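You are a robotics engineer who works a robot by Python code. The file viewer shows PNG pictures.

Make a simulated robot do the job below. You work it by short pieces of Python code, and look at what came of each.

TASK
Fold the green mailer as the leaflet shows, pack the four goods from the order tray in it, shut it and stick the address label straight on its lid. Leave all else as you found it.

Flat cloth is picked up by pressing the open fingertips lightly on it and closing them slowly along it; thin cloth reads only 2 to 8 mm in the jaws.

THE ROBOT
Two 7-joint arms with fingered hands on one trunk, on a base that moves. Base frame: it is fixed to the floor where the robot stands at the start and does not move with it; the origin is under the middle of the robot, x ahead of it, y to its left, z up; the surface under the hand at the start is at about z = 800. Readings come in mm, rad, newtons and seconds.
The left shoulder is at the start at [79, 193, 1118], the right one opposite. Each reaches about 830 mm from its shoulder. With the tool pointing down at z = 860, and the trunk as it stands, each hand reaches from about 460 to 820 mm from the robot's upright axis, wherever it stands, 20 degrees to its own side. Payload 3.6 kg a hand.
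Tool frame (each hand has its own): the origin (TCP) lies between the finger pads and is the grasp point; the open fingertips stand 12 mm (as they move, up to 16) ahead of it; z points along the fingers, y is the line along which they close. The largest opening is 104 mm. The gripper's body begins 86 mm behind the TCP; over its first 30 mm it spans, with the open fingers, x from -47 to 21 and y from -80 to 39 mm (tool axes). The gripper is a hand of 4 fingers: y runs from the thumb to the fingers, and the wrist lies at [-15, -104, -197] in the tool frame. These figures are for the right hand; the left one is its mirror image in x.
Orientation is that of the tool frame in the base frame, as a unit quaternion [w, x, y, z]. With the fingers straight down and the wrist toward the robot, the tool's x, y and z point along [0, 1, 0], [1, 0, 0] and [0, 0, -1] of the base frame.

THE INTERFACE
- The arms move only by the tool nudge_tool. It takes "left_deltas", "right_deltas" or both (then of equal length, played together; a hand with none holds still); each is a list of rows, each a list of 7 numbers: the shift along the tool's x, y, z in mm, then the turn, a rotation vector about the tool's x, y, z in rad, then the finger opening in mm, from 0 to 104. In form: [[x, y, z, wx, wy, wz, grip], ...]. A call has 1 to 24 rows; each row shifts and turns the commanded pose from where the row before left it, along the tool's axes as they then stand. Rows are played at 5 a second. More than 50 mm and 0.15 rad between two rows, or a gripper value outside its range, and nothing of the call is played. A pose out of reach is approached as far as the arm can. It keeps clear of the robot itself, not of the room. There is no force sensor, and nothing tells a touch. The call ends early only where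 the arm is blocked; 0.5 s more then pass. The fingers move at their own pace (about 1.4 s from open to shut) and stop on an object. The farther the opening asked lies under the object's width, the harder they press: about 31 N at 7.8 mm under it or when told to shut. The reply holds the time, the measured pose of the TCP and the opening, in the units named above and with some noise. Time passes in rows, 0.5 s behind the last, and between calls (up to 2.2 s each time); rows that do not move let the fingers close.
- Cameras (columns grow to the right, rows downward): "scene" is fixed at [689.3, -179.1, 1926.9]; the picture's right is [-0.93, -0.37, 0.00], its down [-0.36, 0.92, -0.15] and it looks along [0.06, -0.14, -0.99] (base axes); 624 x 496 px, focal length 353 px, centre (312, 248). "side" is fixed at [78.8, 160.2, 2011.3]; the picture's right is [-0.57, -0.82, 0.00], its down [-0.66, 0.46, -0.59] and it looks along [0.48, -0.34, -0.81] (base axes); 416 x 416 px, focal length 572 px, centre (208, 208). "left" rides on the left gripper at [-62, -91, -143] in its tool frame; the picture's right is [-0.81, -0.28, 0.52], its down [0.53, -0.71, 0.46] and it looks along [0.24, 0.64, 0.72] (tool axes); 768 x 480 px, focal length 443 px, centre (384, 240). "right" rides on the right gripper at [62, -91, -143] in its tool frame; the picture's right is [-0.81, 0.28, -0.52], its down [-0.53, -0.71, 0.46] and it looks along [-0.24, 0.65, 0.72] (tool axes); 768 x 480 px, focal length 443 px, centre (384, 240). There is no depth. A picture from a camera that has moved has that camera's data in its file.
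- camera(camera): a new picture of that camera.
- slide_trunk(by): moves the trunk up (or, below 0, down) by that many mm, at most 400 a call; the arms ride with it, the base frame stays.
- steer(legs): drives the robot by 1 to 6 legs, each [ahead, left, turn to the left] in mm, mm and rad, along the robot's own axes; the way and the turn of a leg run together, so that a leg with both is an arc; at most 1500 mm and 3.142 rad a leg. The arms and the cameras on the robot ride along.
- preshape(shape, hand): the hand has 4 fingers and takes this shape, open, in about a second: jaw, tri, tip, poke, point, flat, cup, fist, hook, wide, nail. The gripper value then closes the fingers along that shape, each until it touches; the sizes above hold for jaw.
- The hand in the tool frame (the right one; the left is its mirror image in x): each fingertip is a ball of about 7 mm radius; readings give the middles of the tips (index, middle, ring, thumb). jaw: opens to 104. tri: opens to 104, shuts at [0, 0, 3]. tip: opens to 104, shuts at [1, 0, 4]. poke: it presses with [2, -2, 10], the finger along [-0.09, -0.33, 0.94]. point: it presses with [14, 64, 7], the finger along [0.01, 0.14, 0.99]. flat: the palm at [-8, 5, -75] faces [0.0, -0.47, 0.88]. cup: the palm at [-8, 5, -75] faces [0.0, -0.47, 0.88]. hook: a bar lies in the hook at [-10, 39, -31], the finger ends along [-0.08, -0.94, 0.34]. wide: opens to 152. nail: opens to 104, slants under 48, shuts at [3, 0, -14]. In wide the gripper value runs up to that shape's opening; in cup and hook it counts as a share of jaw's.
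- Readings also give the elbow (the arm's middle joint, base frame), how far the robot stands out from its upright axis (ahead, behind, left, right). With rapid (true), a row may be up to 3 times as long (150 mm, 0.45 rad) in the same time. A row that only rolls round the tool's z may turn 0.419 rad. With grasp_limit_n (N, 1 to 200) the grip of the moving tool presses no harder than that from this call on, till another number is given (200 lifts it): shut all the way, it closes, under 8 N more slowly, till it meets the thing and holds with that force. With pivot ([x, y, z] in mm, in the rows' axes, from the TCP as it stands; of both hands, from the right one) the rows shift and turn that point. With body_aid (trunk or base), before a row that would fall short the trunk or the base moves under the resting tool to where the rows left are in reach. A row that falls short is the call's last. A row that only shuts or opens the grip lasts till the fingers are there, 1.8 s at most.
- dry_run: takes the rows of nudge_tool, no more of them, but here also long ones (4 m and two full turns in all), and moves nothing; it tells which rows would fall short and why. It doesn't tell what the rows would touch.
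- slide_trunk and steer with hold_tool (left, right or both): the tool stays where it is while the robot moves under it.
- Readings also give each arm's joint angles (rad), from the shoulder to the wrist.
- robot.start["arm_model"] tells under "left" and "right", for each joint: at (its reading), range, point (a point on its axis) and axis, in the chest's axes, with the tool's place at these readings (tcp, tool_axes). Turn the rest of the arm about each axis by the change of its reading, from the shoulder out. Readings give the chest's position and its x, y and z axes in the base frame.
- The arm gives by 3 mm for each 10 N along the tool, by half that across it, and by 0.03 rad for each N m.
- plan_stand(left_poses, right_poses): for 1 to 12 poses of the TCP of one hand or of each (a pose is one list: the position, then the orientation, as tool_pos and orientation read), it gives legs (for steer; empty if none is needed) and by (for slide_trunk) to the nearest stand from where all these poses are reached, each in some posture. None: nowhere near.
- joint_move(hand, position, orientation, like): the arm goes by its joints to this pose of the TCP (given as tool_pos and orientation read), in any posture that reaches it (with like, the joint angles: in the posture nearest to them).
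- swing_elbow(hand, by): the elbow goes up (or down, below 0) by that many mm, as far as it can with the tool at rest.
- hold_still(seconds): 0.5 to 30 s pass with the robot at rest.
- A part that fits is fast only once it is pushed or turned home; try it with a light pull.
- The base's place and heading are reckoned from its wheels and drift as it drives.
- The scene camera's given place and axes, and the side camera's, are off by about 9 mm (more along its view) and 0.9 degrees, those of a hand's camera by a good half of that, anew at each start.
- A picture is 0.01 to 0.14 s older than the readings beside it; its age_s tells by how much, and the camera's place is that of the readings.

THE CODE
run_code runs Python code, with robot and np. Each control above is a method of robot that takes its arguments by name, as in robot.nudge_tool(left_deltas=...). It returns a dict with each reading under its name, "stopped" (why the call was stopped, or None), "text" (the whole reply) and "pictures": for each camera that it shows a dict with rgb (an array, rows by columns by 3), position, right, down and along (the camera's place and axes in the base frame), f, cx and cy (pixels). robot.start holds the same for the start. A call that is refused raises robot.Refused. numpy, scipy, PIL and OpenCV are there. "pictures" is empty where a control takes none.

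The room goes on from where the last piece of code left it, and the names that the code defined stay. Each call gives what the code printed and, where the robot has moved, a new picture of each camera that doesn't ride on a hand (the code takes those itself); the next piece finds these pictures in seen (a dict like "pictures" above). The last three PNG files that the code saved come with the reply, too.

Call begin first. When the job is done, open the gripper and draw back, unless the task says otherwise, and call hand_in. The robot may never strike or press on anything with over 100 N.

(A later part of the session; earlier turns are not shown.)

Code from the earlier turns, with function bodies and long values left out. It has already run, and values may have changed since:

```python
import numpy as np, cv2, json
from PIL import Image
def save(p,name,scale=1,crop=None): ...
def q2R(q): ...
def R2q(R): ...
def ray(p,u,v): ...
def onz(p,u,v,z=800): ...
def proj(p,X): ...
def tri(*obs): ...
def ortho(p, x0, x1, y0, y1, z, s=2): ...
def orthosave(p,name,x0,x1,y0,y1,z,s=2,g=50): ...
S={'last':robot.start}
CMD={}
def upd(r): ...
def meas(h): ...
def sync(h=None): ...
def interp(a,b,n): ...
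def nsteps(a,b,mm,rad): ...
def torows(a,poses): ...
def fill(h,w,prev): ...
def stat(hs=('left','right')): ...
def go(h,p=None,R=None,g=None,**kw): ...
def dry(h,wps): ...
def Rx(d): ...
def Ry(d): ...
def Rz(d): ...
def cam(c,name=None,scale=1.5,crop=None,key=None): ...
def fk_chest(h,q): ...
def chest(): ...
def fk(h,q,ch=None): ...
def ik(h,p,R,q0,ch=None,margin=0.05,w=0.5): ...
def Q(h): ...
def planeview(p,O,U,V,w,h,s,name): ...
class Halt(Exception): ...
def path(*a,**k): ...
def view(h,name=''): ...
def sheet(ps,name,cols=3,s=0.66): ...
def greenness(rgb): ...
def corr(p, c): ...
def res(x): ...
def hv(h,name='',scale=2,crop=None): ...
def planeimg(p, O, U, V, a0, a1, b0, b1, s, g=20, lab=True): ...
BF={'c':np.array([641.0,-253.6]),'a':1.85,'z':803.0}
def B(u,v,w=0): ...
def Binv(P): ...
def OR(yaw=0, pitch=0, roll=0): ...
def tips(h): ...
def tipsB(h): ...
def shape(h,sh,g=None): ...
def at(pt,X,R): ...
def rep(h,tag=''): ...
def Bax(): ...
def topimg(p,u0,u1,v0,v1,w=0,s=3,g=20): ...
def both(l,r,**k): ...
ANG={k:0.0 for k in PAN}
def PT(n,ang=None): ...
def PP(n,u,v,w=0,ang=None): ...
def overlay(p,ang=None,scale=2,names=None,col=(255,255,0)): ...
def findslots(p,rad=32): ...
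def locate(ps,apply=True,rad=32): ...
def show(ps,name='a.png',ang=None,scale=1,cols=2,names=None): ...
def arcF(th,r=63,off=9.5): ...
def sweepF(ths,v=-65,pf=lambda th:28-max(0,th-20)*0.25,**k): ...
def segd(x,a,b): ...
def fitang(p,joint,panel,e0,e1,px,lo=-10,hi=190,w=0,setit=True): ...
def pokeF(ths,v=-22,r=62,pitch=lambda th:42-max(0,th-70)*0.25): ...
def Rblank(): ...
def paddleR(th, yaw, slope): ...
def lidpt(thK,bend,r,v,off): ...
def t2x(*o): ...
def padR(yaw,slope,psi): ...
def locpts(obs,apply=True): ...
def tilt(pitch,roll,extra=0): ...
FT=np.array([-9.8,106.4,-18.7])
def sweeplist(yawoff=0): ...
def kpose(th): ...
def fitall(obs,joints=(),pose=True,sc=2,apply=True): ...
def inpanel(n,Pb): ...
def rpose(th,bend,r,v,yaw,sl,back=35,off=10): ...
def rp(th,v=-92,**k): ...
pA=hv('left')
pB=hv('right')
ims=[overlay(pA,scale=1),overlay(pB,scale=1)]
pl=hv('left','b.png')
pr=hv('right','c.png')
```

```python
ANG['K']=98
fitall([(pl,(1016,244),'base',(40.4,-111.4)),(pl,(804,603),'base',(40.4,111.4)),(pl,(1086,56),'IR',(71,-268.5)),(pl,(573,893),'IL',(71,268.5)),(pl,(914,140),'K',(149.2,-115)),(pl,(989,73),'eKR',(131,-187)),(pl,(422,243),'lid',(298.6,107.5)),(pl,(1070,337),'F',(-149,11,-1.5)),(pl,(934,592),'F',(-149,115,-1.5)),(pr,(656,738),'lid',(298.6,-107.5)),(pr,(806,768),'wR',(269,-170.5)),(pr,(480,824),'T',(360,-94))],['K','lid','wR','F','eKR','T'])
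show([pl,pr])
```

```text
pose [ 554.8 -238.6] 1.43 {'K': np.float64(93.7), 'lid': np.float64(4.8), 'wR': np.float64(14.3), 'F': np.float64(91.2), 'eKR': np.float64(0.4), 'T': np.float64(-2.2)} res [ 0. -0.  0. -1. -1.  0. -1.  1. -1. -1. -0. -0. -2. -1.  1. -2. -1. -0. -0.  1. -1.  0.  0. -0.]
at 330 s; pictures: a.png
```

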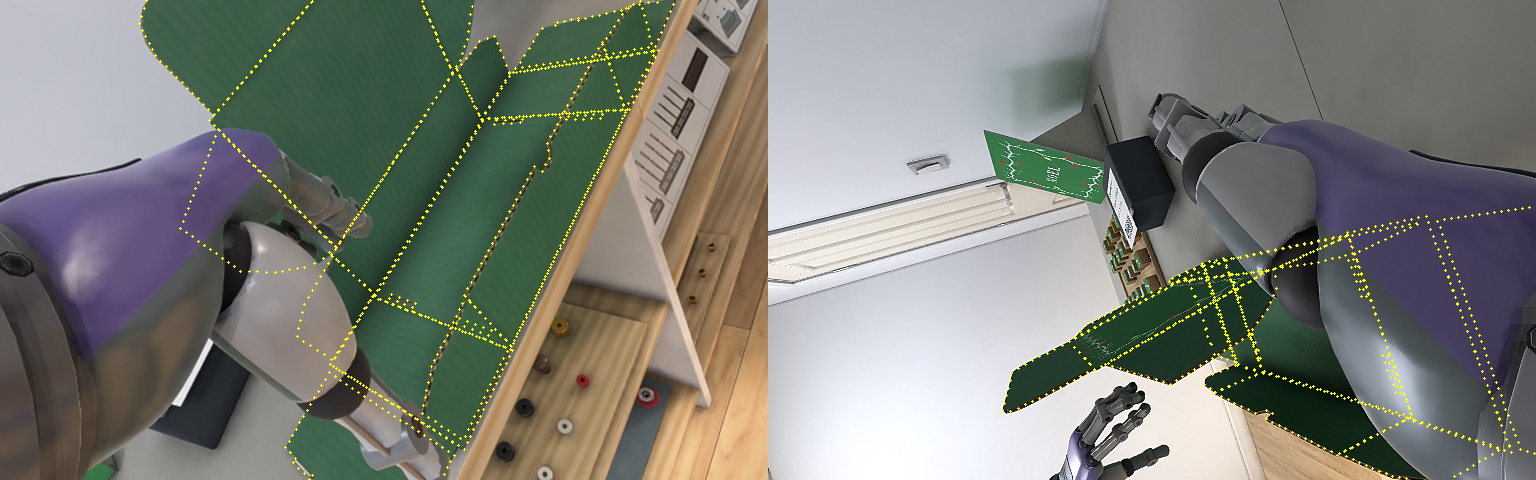

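```python
for pos,R in [(B(110,-260,170),padR(62,18,70)),(B(70,-260,190),padR(55,25,110)),(B(30,-260,190),padR(45,32,150))]:
    go('right',at(FT,pos,R),R,quiet=True)
go('right',B(-30,-290,190),OR(20,5))
r=upd(robot.slide_trunk(by=70,hold_tool='both')); print(r['stopped'],r['chest position']); stat(); sync()
shape('right','point',0); print(S['last']['right_fingertips'])
```

```text
right pos [ 529.7 -530.2  994.6] err [-2.3 -0.9  1.6] rot err [ 0.001  0.001 -0.003] w 96.1 flat elbow [278.3, -771.9, 1007.3] q [1.785, 1.058, -0.597, 2.122, 1.321, -1.58, 0.518]
None [87.1, -312.6, 1126.0]
left pos [450.1 -74.8 954. ] err [ 0.7 -1.   1. ] rot err [0.002 0.    0.   ] w 102.2 jaw elbow [118.9, 194.6, 1111.6] q [2.461, 1.618, -1.84, 2.36, 1.508, -0.812, 0.131]
right pos [ 530.  -528.3  994.8] err [-2.   1.   1.8] rot err [-0.001  0.002  0.002] w 96.1 flat elbow [246.4, -780.0, 1057.3] q [1.587, 1.124, -0.684, 2.157, 1.222, -1.384, 0.511]
[[14.0, 63.3, -0.1], [-10.5, -7.3, -57.0], [-24.9, -9.7, -61.9], [18.2, 30.7, -27.1]]
at 339 s; pictures: scene, side
```

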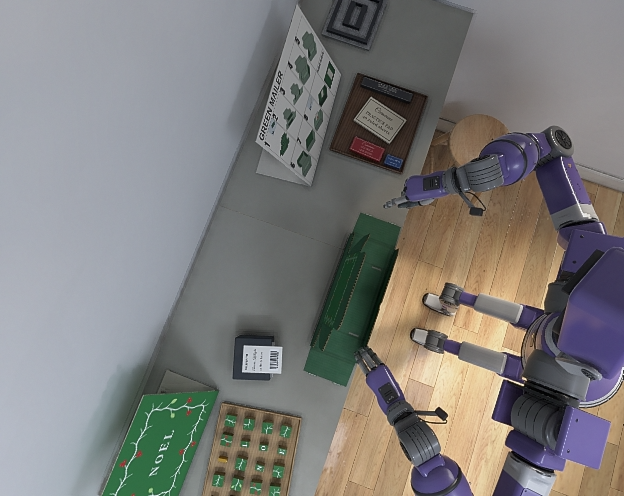

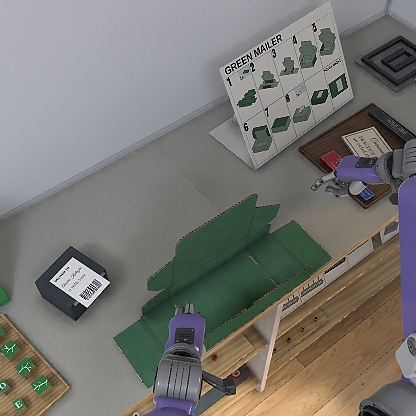

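```python
PN={'right':np.array([14.0,63.3,-0.1]),'left':np.array([-14.0,63.3,-0.1])}
go('left',B(-40,110,140),OR(-70,0),quiet=True)
go('left',B(-22,45,110),OR(-90,0),quiet=True)
go('left',B(-20,45,16),mm=20,quiet=True)
go('left',B(-20,45,6),mm=3,quiet=True); rep('left')
def backpush(K,off=8,v=-55):
    d=min(93.7-K,38); an=dict(ANG); an['K']=K; an['lid']=4-0.8*d; an['T']=-0.15*d
    R=OR(8,np.interp(K,[50,94],[14,28])); return at(PN['right'],B(*PP('T',325,v,off,an)),R),R
P,R=backpush(93.7,45); go('right',P+[0,-120,0],R,quiet=True); go('right',P,R)
path(Rr=[backpush(K) for K in np.arange(93.7,51,-3)]+[backpush(52)],mm=25); rep('left')
pA=hv('left'); pB=hv('right')
upd(robot.hold_still(seconds=1.0))
path(Rr=[backpush(K) for K in np.arange(57,94,5)]+[backpush(93.7,45)],mm=35,quiet=True); rep('left')
pl=hv('left'); pr=hv('right'); ANG.update(K=52,lid=-26,T=-5); ims=[overlay(pA,scale=1),overlay(pB,scale=1)]; ANG.update(K=85,lid=0,T=0)
sheet(ims+[overlay(pl,scale=1),overlay(pr,scale=1)],'a.png',2,1)
```

```text
l err [-0.2 -0.2  2.8] [-0.012 -0.004  0.001] idx [-26.  -12.5   6.8] thumb [-20.4 104.2   5.7] w 102.4
right hand would fall short: row 4 (row 4: joint 4 at its end (1 is at the shoulder); short by 19.0 mm and 0.087 rad; the last pose is in reach with the trunk moved by 100.0 mm; with body_aid the robot looks for a place from which the rows are in reach)
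right fingertips at the last pose, as now bent (base frame): [[559.0, -414.0, 1042.0], [476.0, -452.0, 1059.0], [473.0, -467.0, 1062.0], [518.0, -417.0, 1050.0]]
Traceback (most recent call last):
  File "code74", line 10, in <module>
    P,R=backpush(93.7,45); go('right',P+[0,-120,0],R,quiet=True); go('right',P,R)
                           ~~^^^^^^^^^^^^^^^^^^^^^^^^^^^^^^^^^^^
  File "code3", line 61, in go
    return path(**{('L' if h=='left' else 'Rr'):[(p,R,g)]},**kw)
  File "code10", line 8, in path
    with contextlib.redirect_stdout(buf): return _old(*a,**k)
                                                 ~~~~^^^^^^^^
  File "code9", line 21, in path
    print(d['text'][:900]); raise Halt('dry run falls short (chunk at row %d of %d)'%(s,N))
                            ^^^^^^^^^^^^^^^^^^^^^^^^^^^^^^^^^^^^^^^^^^^^^^^^^^^^^^^^^^^^^^^
Halt: dry run falls short (chunk at row 0 of 4)
at 344 s; pictures: scene, side
```

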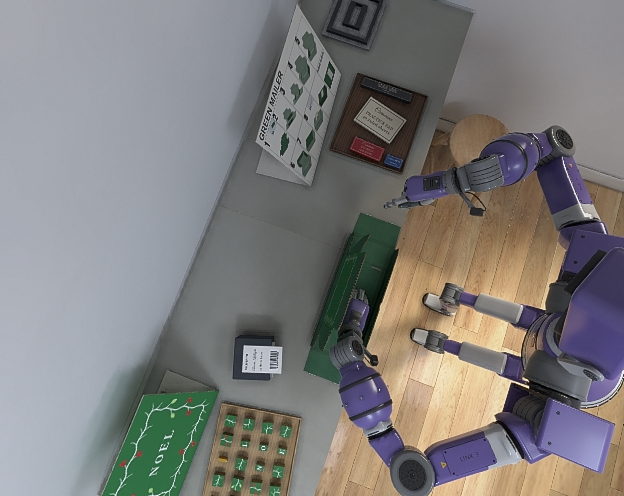

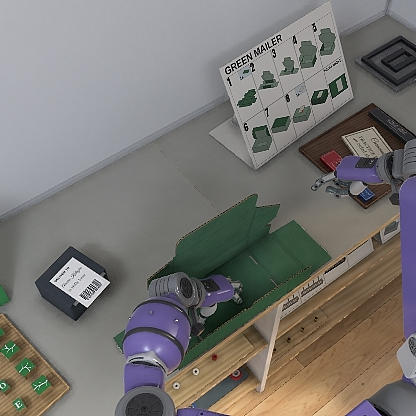

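```python
def backpush(K,off=8,v=-55):
    d=min(93.7-K,38); an=dict(ANG); an['K']=K; an['lid']=4-0.8*d; an['T']=-0.15*d
    R=OR(np.interp(K,[55,90],[12,36]),18); return at(PN['right'],B(*PP('T',325,v,off,an)),R),R
P,R=backpush(93.7,30); go('right',P+[0,-130,0],R,quiet=True); go('right',P,R)
path(Rr=[backpush(K) for K in np.arange(93.7,54,-3)]+[backpush(52)],mm=25); rep('left')
pA=hv('left'); pB=hv('right')
upd(robot.hold_still(seconds=1.0))
path(Rr=[backpush(K) for K in np.arange(57,94,5)]+[backpush(93.7,30)],mm=35,quiet=True); rep('left')
pl=hv('left'); pr=hv('right'); ANG.update(K=52,lid=-26,T=-5); ims=[overlay(pA,scale=1),overlay(pB,scale=1)]; ANG.update(K=85,lid=0,T=0)
sheet(ims+[overlay(pl,scale=1),overlay(pr,scale=1)],'a.png',2,1)
```

```text
right pos [ 535.6 -340.4 1025. ] err [ 1.3  0.5 -0.1] rot err [-0.003 -0.     0.001] w 0.0 point elbow [344.0, -687.5, 1028.0] q [1.679, 0.677, -0.819, 2.203, 0.948, -1.367, 0.614]
right pos [ 779.3 -314.9  921.8] err [ 0.8 -0.6  0.1] rot err [-0.     0.002  0.002] w 0.0 point elbow [402.5, -540.0, 1021.8] q [1.765, 0.187, -0.995, 1.094, 0.522, -0.983, 0.59]
 l err [-0.5  0.2  4. ] [-0.018 -0.004 -0.001] idx [-26.4 -12.1   8.3] thumb [-20.6 104.6   6.5] w 103.1
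 l err [-0.6 -0.1  4.2] [-0.02  -0.004 -0.001] idx [-26.5 -12.4   8.6] thumb [-20.7 104.3   6.6] w 103.0
at 354 s; pictures: scene, side, a.png
```

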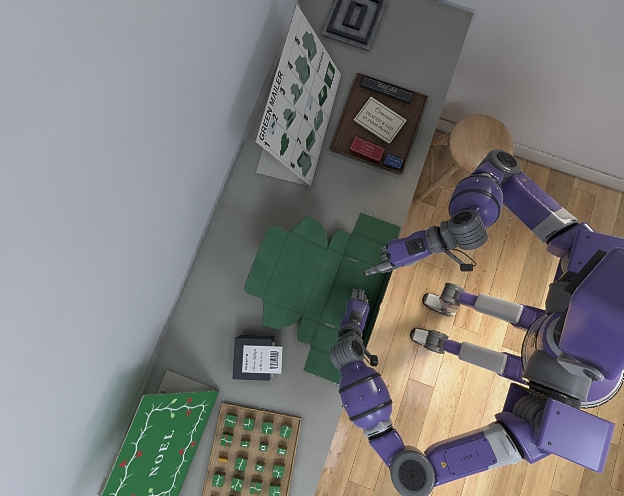

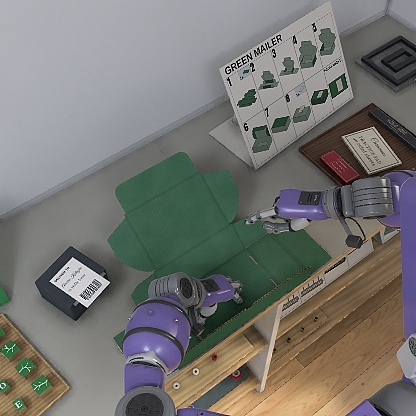

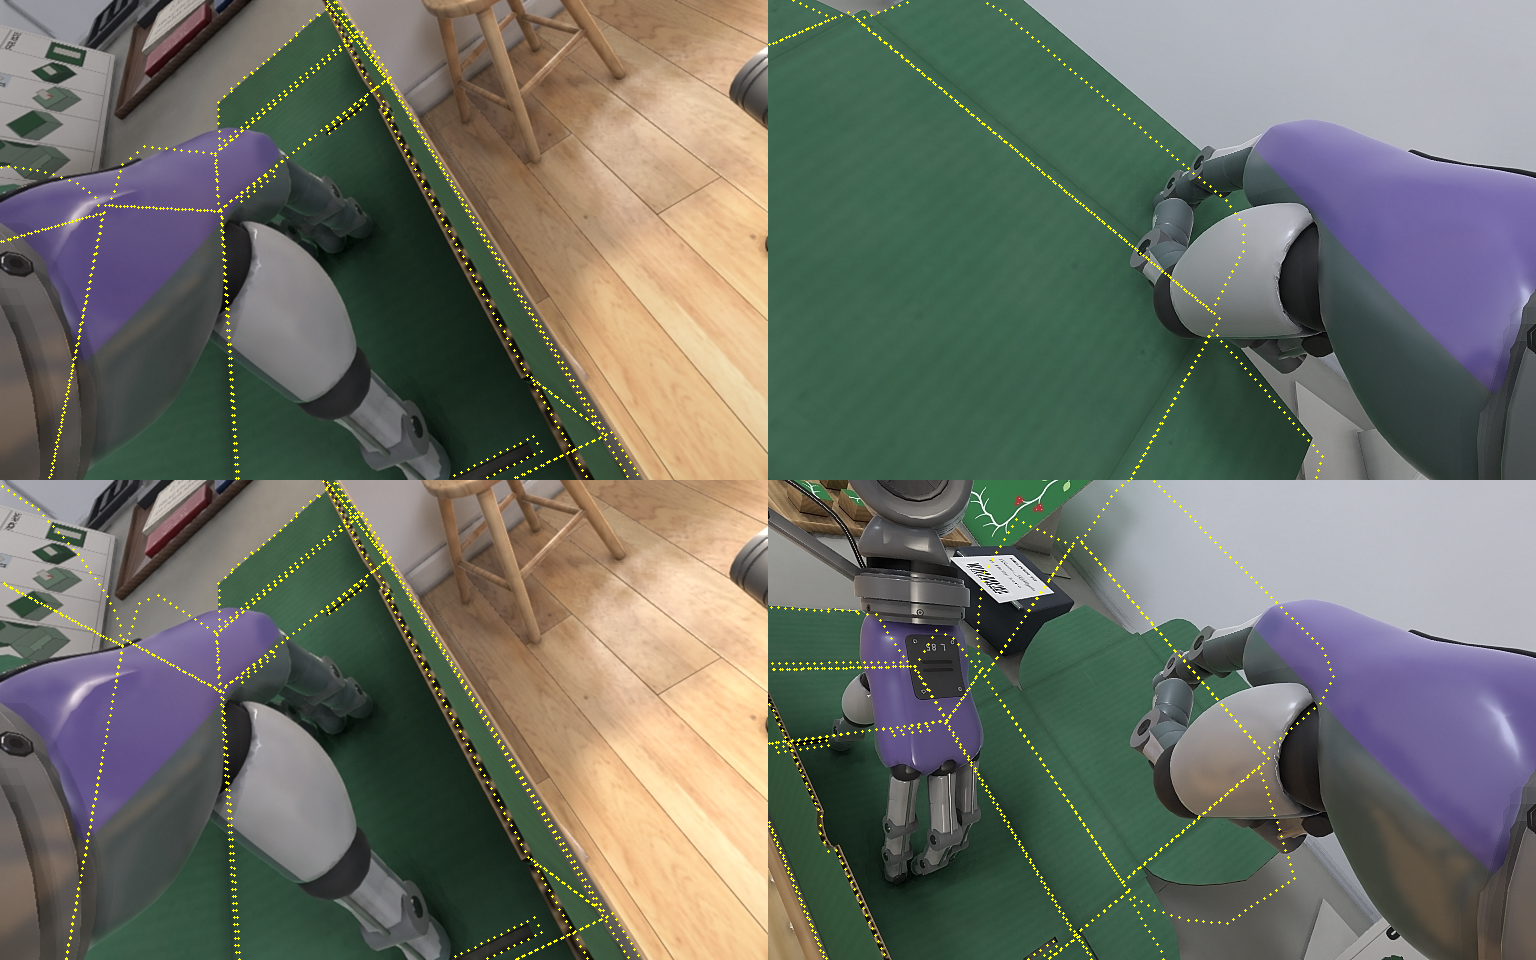

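```python
save(pr,'b.png',2)
im=Image.fromarray(np.asarray(seen['side']['rgb']).astype(np.uint8)).crop((90,130,350,390)).resize((1040,1040),Image.LANCZOS); im.save('c.png')
```

```text
at 354 s; pictures: b.png, c.png
```

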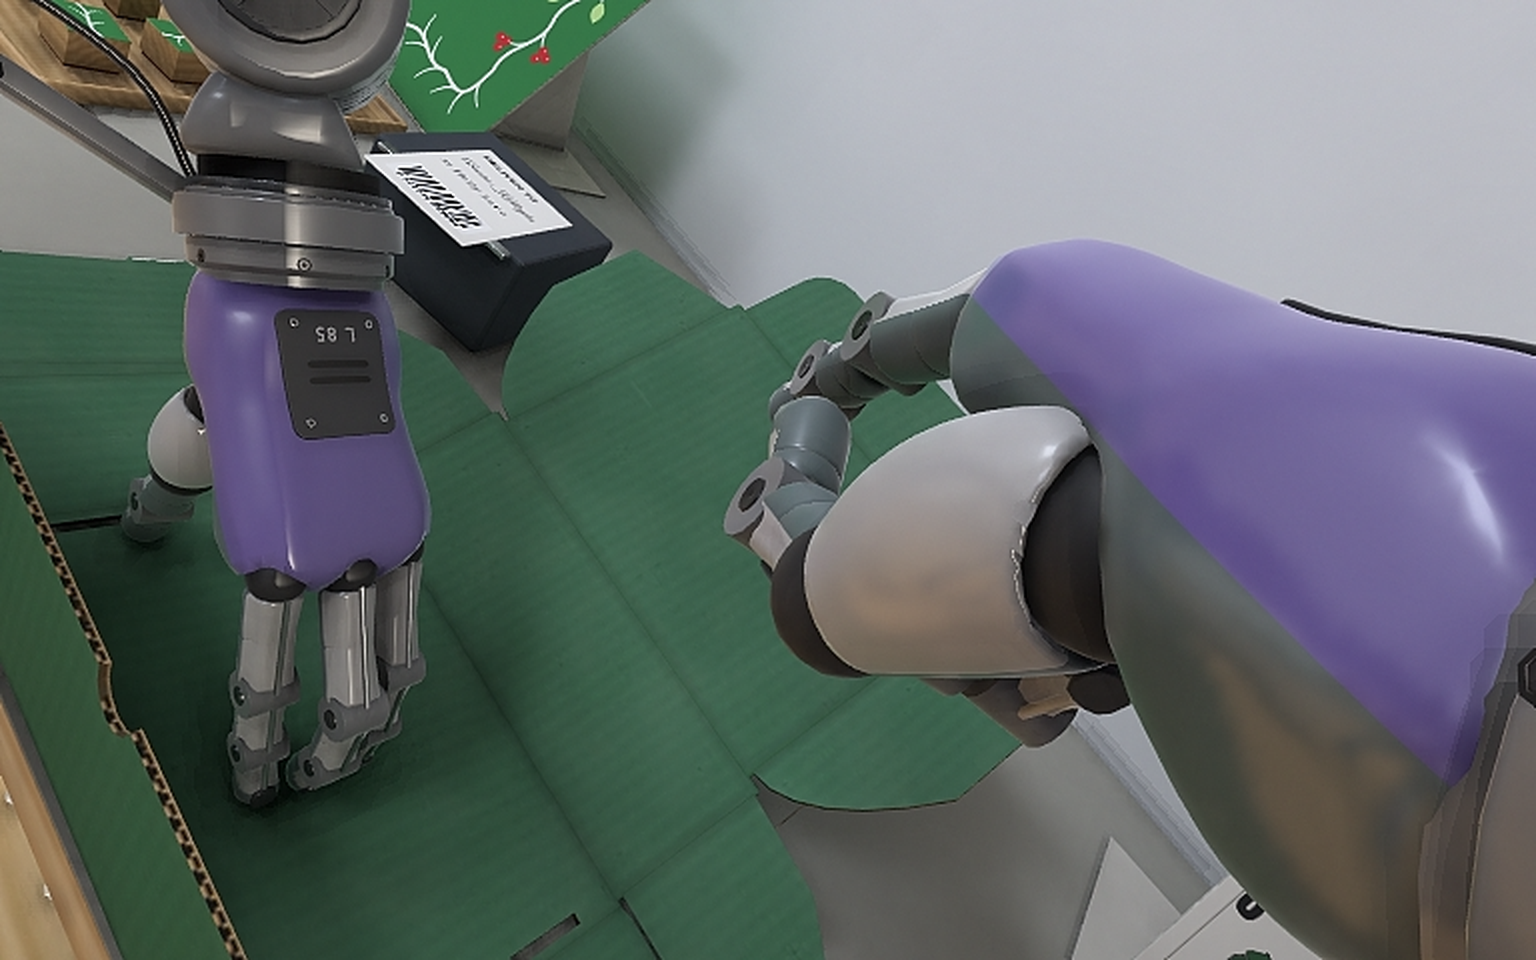

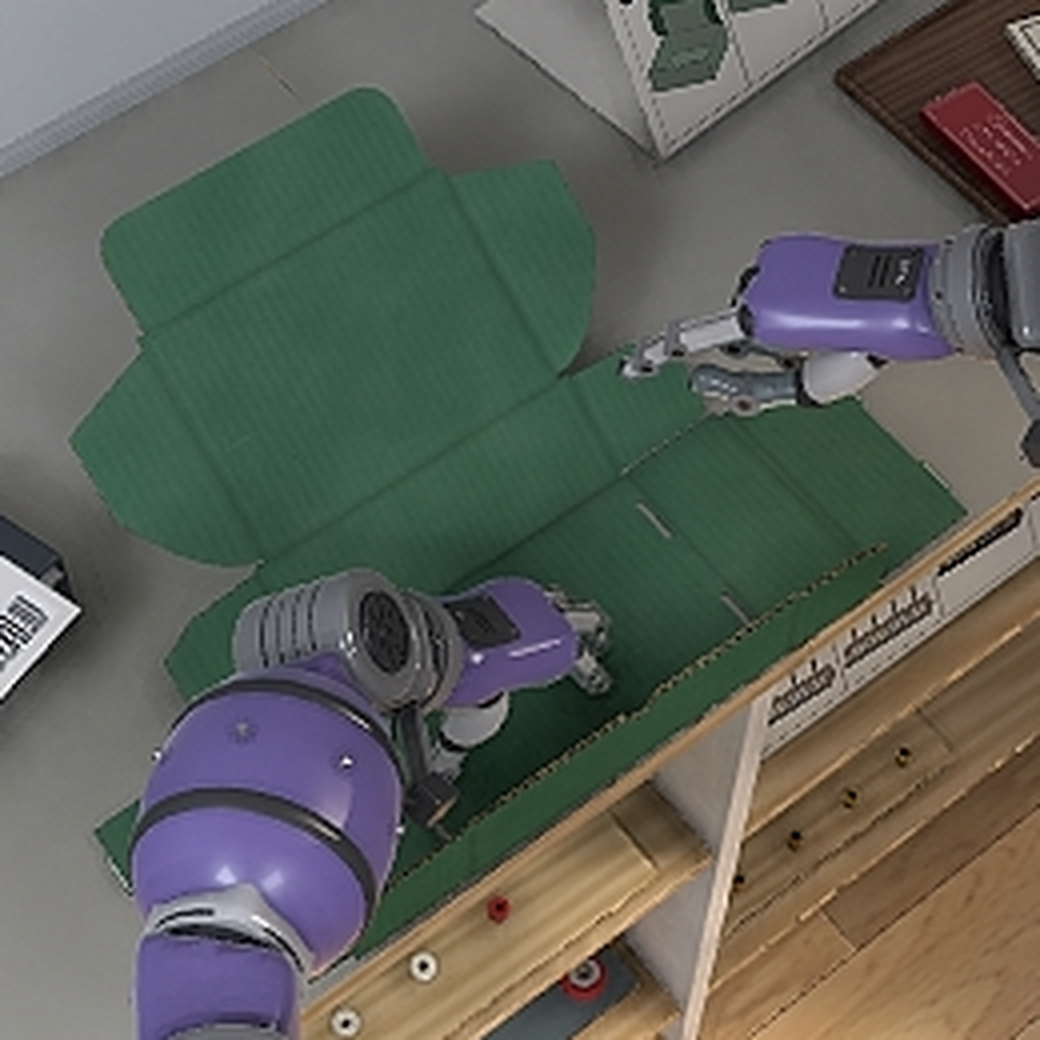

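```python
ANG.update(K=45,lid=-5,T=0)
fitall([(pr,(752,775),'lid',(150.5,-107.5)),(pr,(508,419),'lid',(150.5,107.5)),(pr,(745,308),'lid',(298.6,107.5)),(pr,(637,251),'wL',(269,170.5)),(pr,(958,799),'wR',(214,-170.5)),(pr,(545,939),'base',(40.4,-111.4)),(pr,(135,732),'F',(-149,-11,-1.5)),(pr,(109,661),'F',(-149,11,-1.5))],['K','lid','wL','wR','F'])
print('deep'); 
fitall([(pB,(1216-768,338),'lid',(296,-107.5)),(pB,(858-768,12),'lid',(298.6,107.5))],['K','lid'],pose=False,sc=1,apply=False)
```

```text
pose [ 558.7 -236. ] 0.94 {'K': np.float64(40.3), 'lid': np.float64(-5.6), 'wL': np.float64(1.1), 'wR': np.float64(17.3), 'F': np.float64(89.9)} res [ 0.  1.  0.  0. -2. -0.  1.  0.  0.  0.  1.  1.  1. -1. -1.  0.]
deep
pose [ 558.7 -236. ] 0.94 {'K': np.float64(57.8), 'lid': np.float64(-34.5)} res [ -2. -14.  -8.   4.]
at 354 s; pictures: none, as the robot has not moved
```

```python
go('left',B(-20,45,120),quiet=True)
go('left',B(-80,110,150),OR(-35,5),quiet=True)
go('right',B(-30,-290,190),OR(20,5),quiet=True)
r=upd(robot.slide_trunk(by=-70,hold_tool='both')); print(r['stopped'],r['chest position'])
r=upd(robot.steer(legs=[[35,0,0]])); print(r['robot x, y, heading'],r['stopped']); sync()
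shape('right','flat',0)
for pos,R in [(B(60,-260,190),padR(45,32,150)),(B(90,-260,190),padR(55,25,110)),(B(120,-260,170),padR(62,18,70)),(B(140,-240,130),padR(66,14,25))]:
    go('right',at(FT,pos,R),R,quiet=True)
stat()
pl=hv('left'); pr=hv('right'); locate([pl,pr]); show([pl,pr])
```

```text
None [97.6, -313.4, 1068.7]
[60.0, -313.8, 0.002] None
left pos [ 510.4 -127.9  951.9] err [ 0.5  0.4 -0.6] rot err [0. 0. 0.] w 102.9 jaw elbow [241.1, 173.6, 1093.0] q [2.571, 1.34, -1.672, 2.33, 1.517, -1.038, 0.469]
right pos [ 661.9 -506.3 1027. ] err [ 1.8  0.7 -0.1] rot err [ 0.003 -0.    -0.003] w 0.0 flat elbow [312.9, -748.7, 940.9] q [1.44, 0.946, -0.592, 1.41, 2.491, -1.082, 1.45]
blank [ 558.214 -237.161    1.445] n 2 res [ 0.  -0.5 -0.   0.5]
at 371 s; pictures: scene, side, a.png
```

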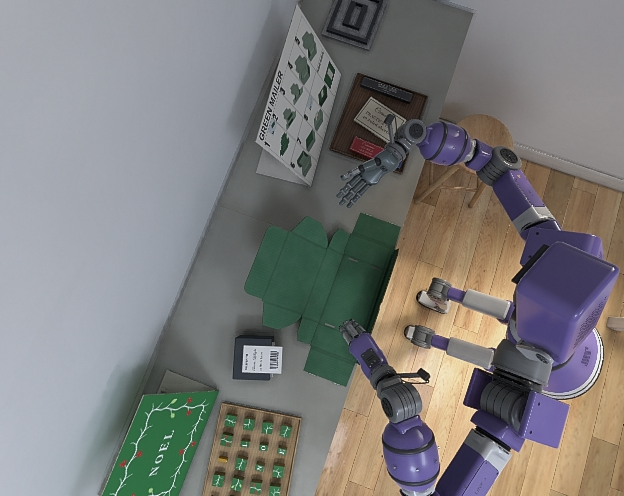

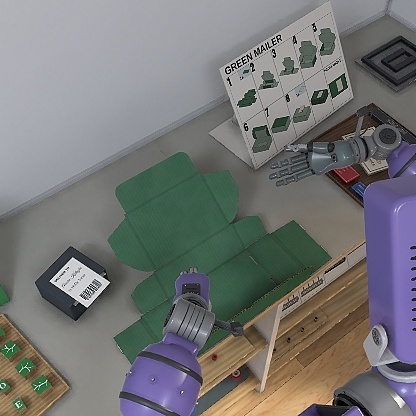

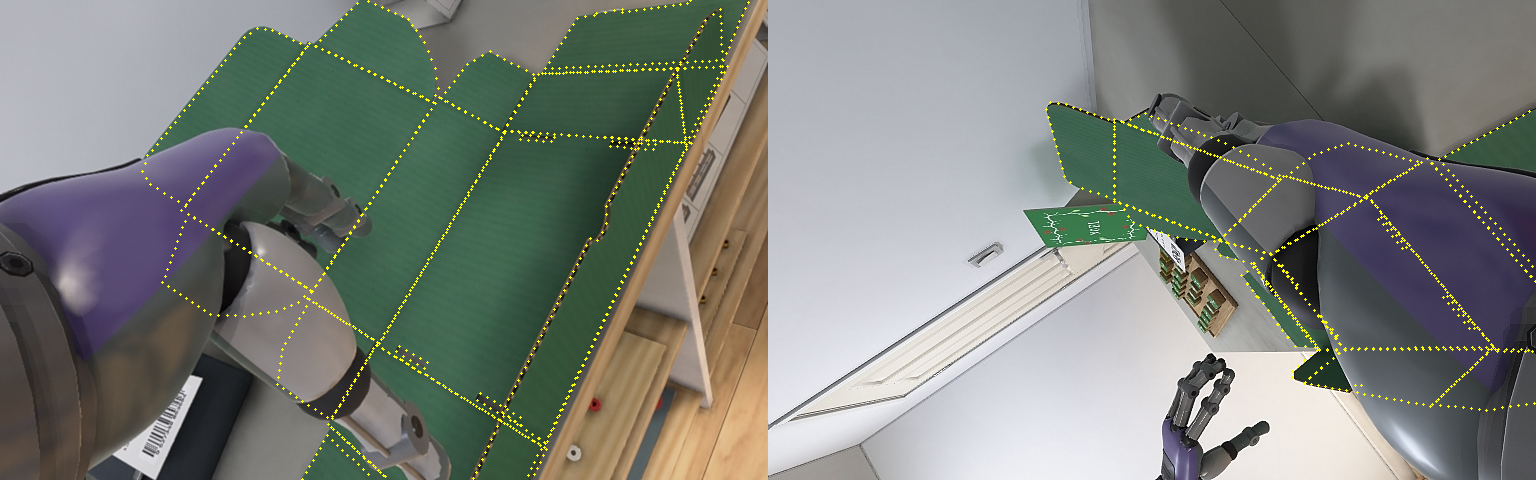

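```python
go('left',B(-68,-50,125),OR(0,5),104,quiet=True)
go('left',B(-66,-50,30),OR(0,8),mm=15,quiet=True)
go('left',B(-63,-50,9),OR(0,8),mm=8,quiet=True)
go('left',B(-63,-50,-2),mm=3,quiet=True); rep('left')
def rp(th,v=-92,**k): return rpose(th,np.interp(th,[40,65],[-3,5]),np.interp(th,[34,55],[118,112]),v,np.interp(th,[34,52,70,100],[69,73,79,86]),np.interp(th,[34,55,100,130],[15,9,8,10]),**k)
path(Rr=[rpose(36,-3,112,-205,67,15),rp(34,-165),rp(34,-98)],mm=15)
print(np.array([Binv(x) for x in fk('left',Q('left'))[2][3:]]).round(0))
path(Rr=[rp(t,np.interp(t,[34,60],[-98,-92])) for t in range(38,75,5)],mm=16,quiet=True); rep('left')
pl=hv('left'); pr=hv('right'); ANG.update(K=73,lid=4); show([pl,pr])
```

```text
l err [ 0.3 -0.6  4. ] [ 0.002 -0.012  0.003] idx [ -5.7 -56.2   8. ] thumb [-121.2  -50.8   -9.4] w 102.2
right pos [ 764.9 -377.2  949.6] err [0.9 1.6 0.2] rot err [-0.002 -0.    -0.004] w 0.0 flat elbow [386.2, -650.1, 919.2] q [1.573, 0.543, -0.819, 1.086, 2.384, -0.901, 1.773]
[[-109.  223.  278.]
 [-118.  134.  243.]
 [-195.  -35.  180.]
 [-156.  -35.  142.]]
 l err [ 0.7 -0.2  4.3] [ 0.001 -0.016  0.   ] idx [ -5.4 -56.    8.5] thumb [-120.7  -50.3   -9.3] w 102.7
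at 384 s; pictures: scene, side, a.png
```

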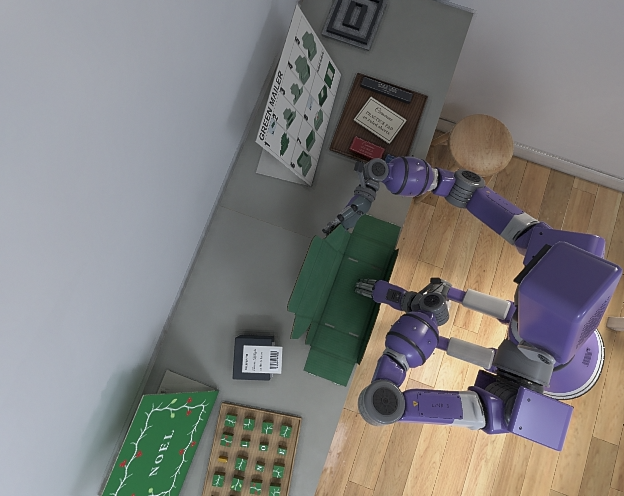

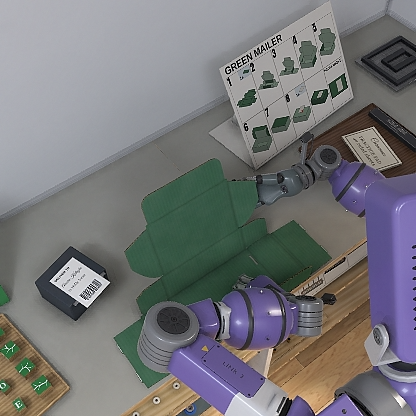

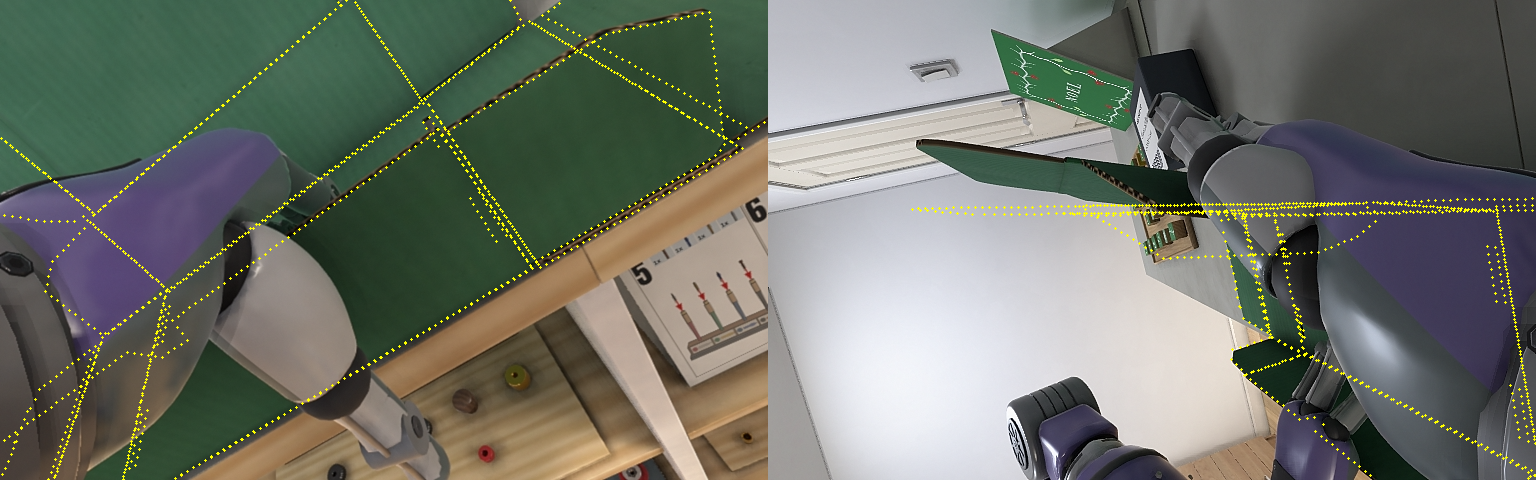

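```python
r=upd(robot.steer(legs=[[-55,0,0]],hold_tool='both')); print(r['robot x, y, heading'],r['stopped']); stat()
print(np.array([Binv(x) for x in fk('left',Q('left'))[2][3:]]).round(0))
pl=hv('left'); pr=hv('right'); show([pl,pr])
```

```text
[5.4, -313.9, -0.001] None
left pos [ 496.8 -288.2  805. ] err [0.3 0.5 4. ] rot err [ 0.003 -0.015  0.   ] w 102.8 jaw elbow [379.0, -9.5, 1084.6] q [2.309, 0.454, -1.977, 2.211, 0.672, -1.473, 1.962]
right pos [ 634.9 -367.5  997.8] err [-1.4  0.5  0.7] rot err [0.003 0.001 0.003] w 0.0 flat elbow [362.0, -612.7, 936.4] q [1.676, 0.419, -0.668, 0.857, 2.339, -1.4, 0.962]
[[-170.  235.  282.]
 [-159.  146.  247.]
 [-196.  -35.  180.]
 [-157.  -34.  142.]]
at 386 s; pictures: scene, side, a.png
```

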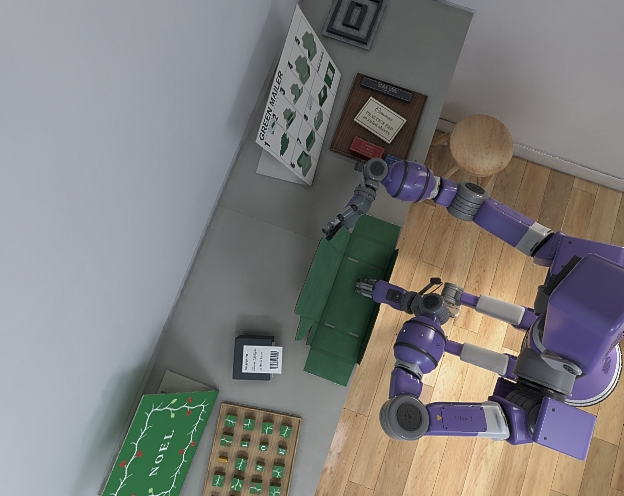

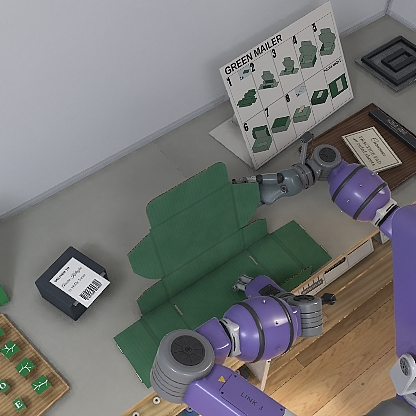

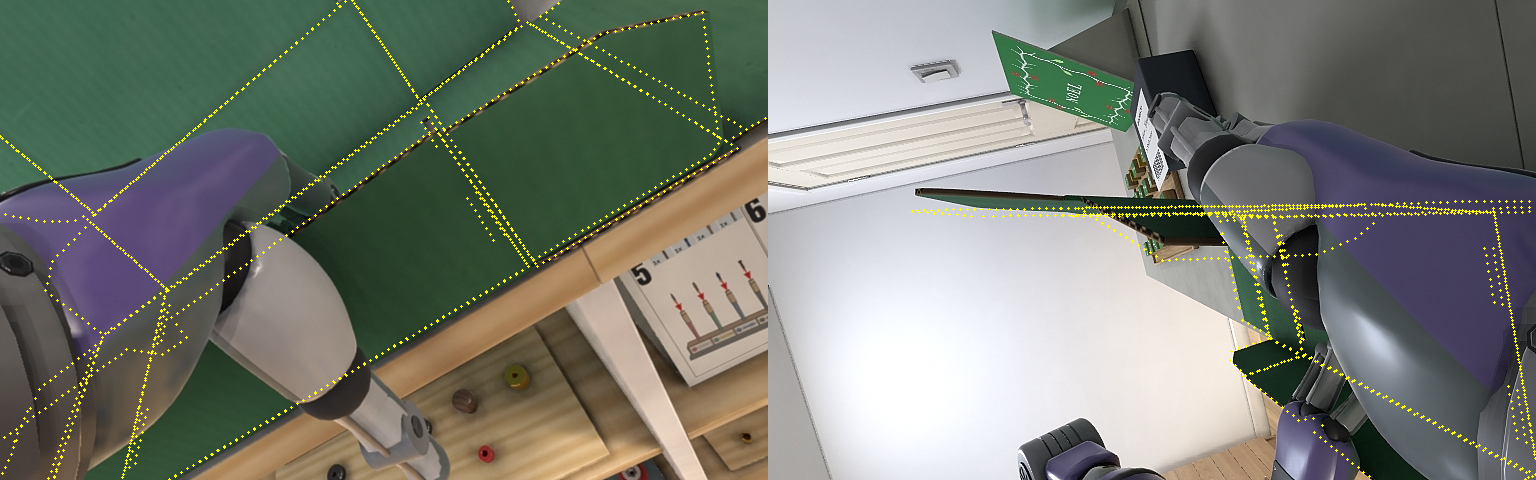

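```python
path(Rr=[rp(t) for t in list(range(79,122,6))+[123,125]],mm=16,rad=0.14,quiet=True); rep('left')
upd(robot.hold_still(seconds=0.8))
pA=hv('left'); pB=hv('right')
path(Rr=[rp(t) for t in (118,111,104,97,90,83,76)],mm=25,rad=0.14,quiet=True); rep('left')
upd(robot.hold_still(seconds=1))
pl=hv('left'); pr=hv('right'); ANG['K']=125; ANG['lid']=3; ims=[overlay(pA,scale=1),overlay(pB,scale=1)]; ANG['K']=86; ANG['lid']=0
sheet(ims+[overlay(pl,scale=1),overlay(pr,scale=1)],'a.png',2,1)
```

```text
l err [0.2 0.4 4.1] [ 0.003 -0.015  0.   ] idx [ -5.8 -55.4   8.2] thumb [-121.6  -49.6   -9.1] w 96.7
 l err [0.2 0.3 4.2] [ 0.003 -0.015  0.   ] idx [ -5.8 -55.5   8.3] thumb [-116.7  -50.6   -8.3] w 93.7
at 395 s; pictures: scene, side, a.png
```

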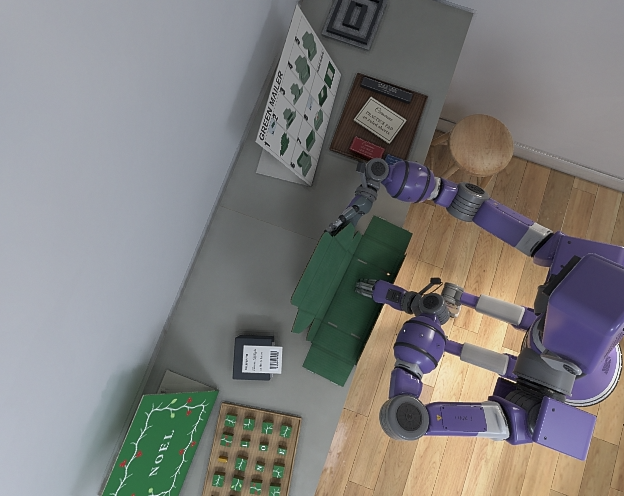

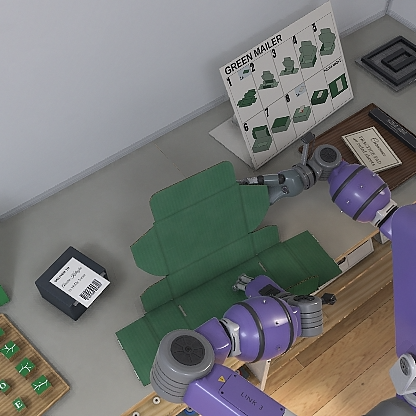

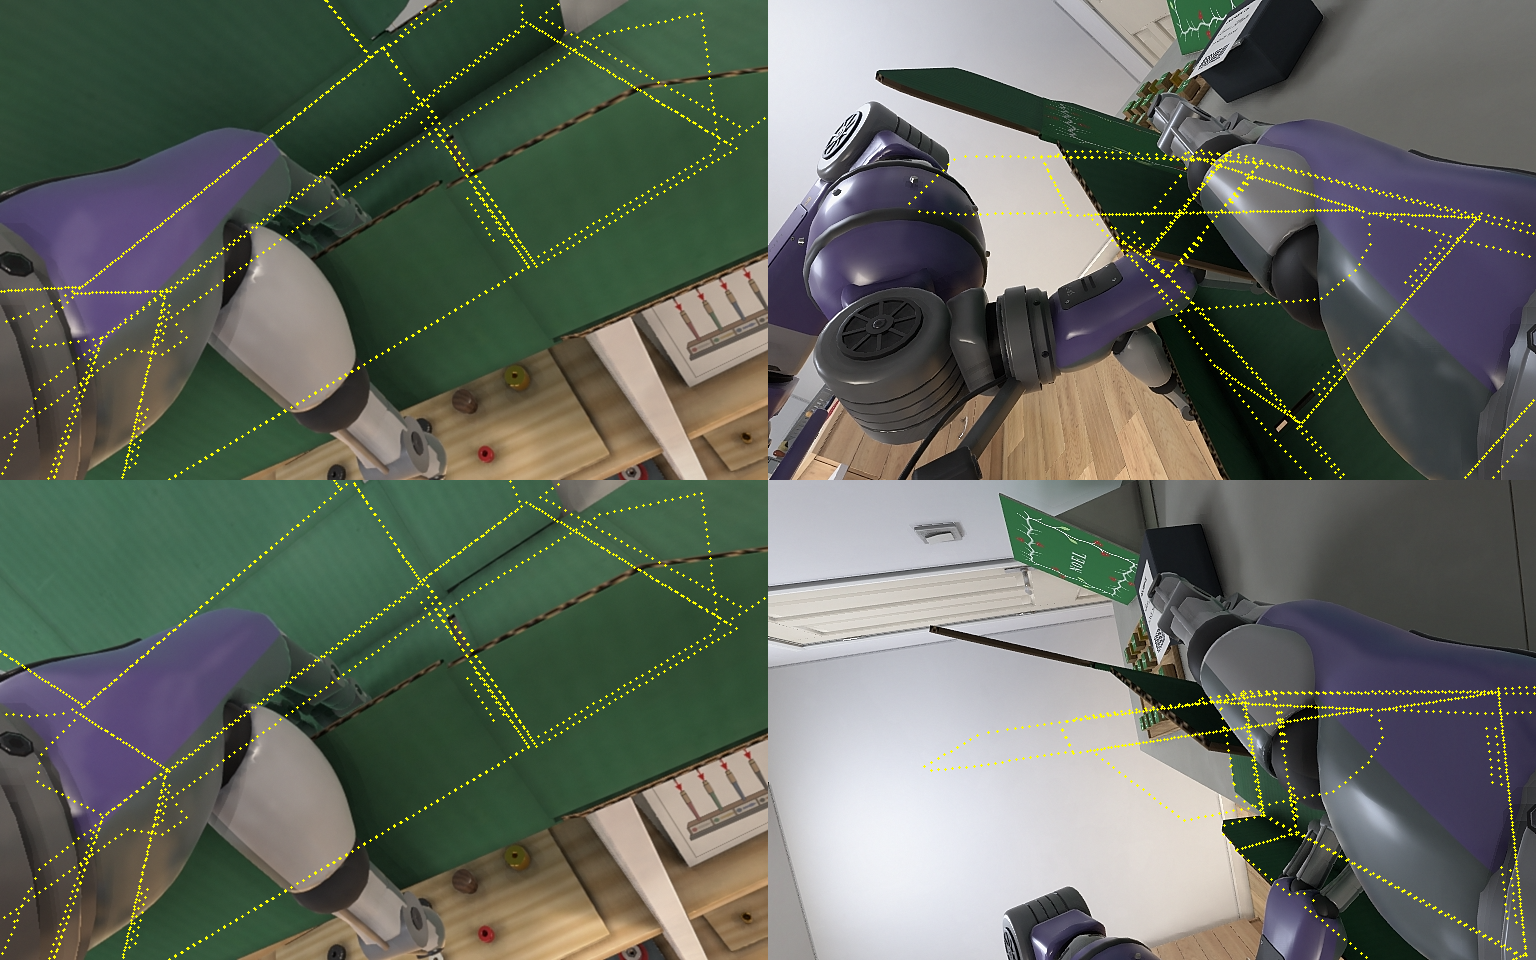

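```python
path(Rr=[rp(t) for t in (70,62)],mm=25,quiet=True)
go('left',CMD['left'][0]+[-6,0,12],quiet=True)
go('left',CMD['left'][0]+[-10,0,110],quiet=True)
go('left',B(-100,60,150),OR(-25,0),quiet=True)
BF['c']=np.array([541.,-243.]); BF['a']=-4; ANG.update(K=68,lid=-3)
pl=hv('left'); pr=hv('right'); locate([pl],apply=True); show([pl,pr])
```

```text
blank [ 539.785 -239.154   -4.247] n 1 res [-0.  0.]
at 402 s; pictures: scene, side, a.png
```

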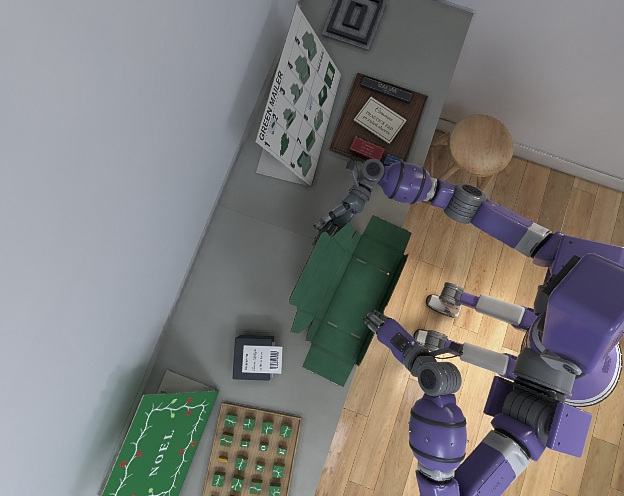

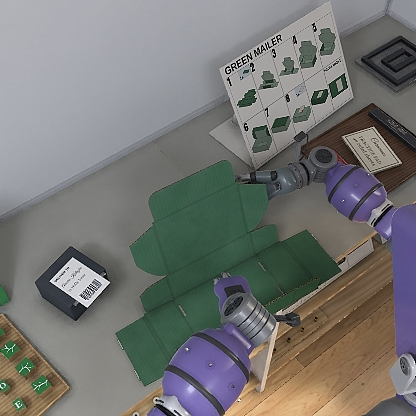

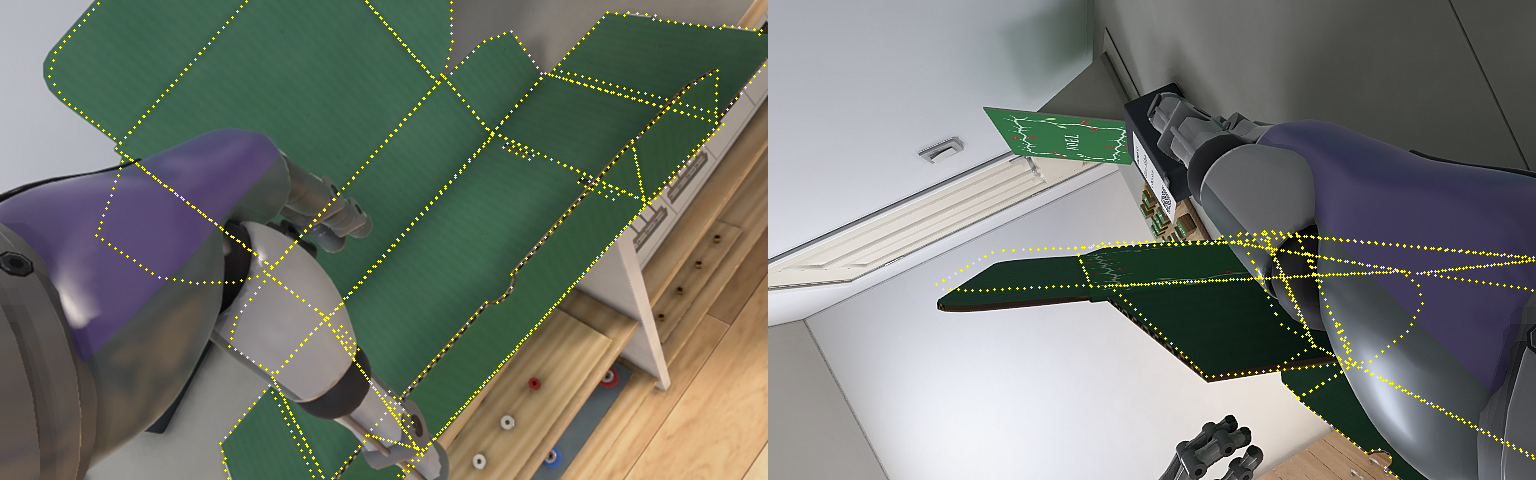

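```python
go('left',B(-68,-65,125),OR(0,5),104,quiet=True)
go('left',B(-66,-65,30),OR(0,8),mm=15,quiet=True)
go('left',B(-63,-65,9),OR(0,8),mm=8,quiet=True)
go('left',B(-63,-65,-6),mm=3,quiet=True,tol=13); rep('left')
def rp(th,v=-90,**k): return rpose(th,3,112,v,np.interp(th,[60,70,100],[82,85,90]),np.interp(th,[55,100,130],[7,5,7]),**k)
path(Rr=[rp(62)]+[rp(t) for t in list(range(68,123,6))+[125]],mm=16,rad=0.14,quiet=True); rep('left')
upd(robot.hold_still(seconds=0.8))
pA=hv('left'); pB=hv('right')
path(Rr=[rp(t) for t in (118,111,104,97,90,83,76)],mm=25,rad=0.14,quiet=True); rep('left')
upd(robot.hold_still(seconds=1))
pl=hv('left'); pr=hv('right'); ANG['K']=125; ANG['lid']=3; ims=[overlay(pA,scale=1),overlay(pB,scale=1)]; ANG['K']=86; ANG['lid']=0
sheet(ims+[overlay(pl,scale=1),overlay(pr,scale=1)],'a.png',2,1)
```

```text
l err [ 1.2 -1.1  7.1] [-0.    -0.026  0.002] idx [ -4.9 -71.7   7.9] thumb [-119.8  -66.2  -11.4] w 102.7
 l err [ 1.6 -1.2  6.8] [ 0.001 -0.028  0.002] idx [ -3.1 -72.7   8.8] thumb [-119.4  -66.2  -11.8] w 100.4
 l err [ 1.4 -1.3  7.2] [ 0.001 -0.03   0.001] idx [ -3.3 -72.9   9.3] thumb [-119.5  -66.3  -11.6] w 101.2
at 416 s; pictures: scene, side, a.png
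```

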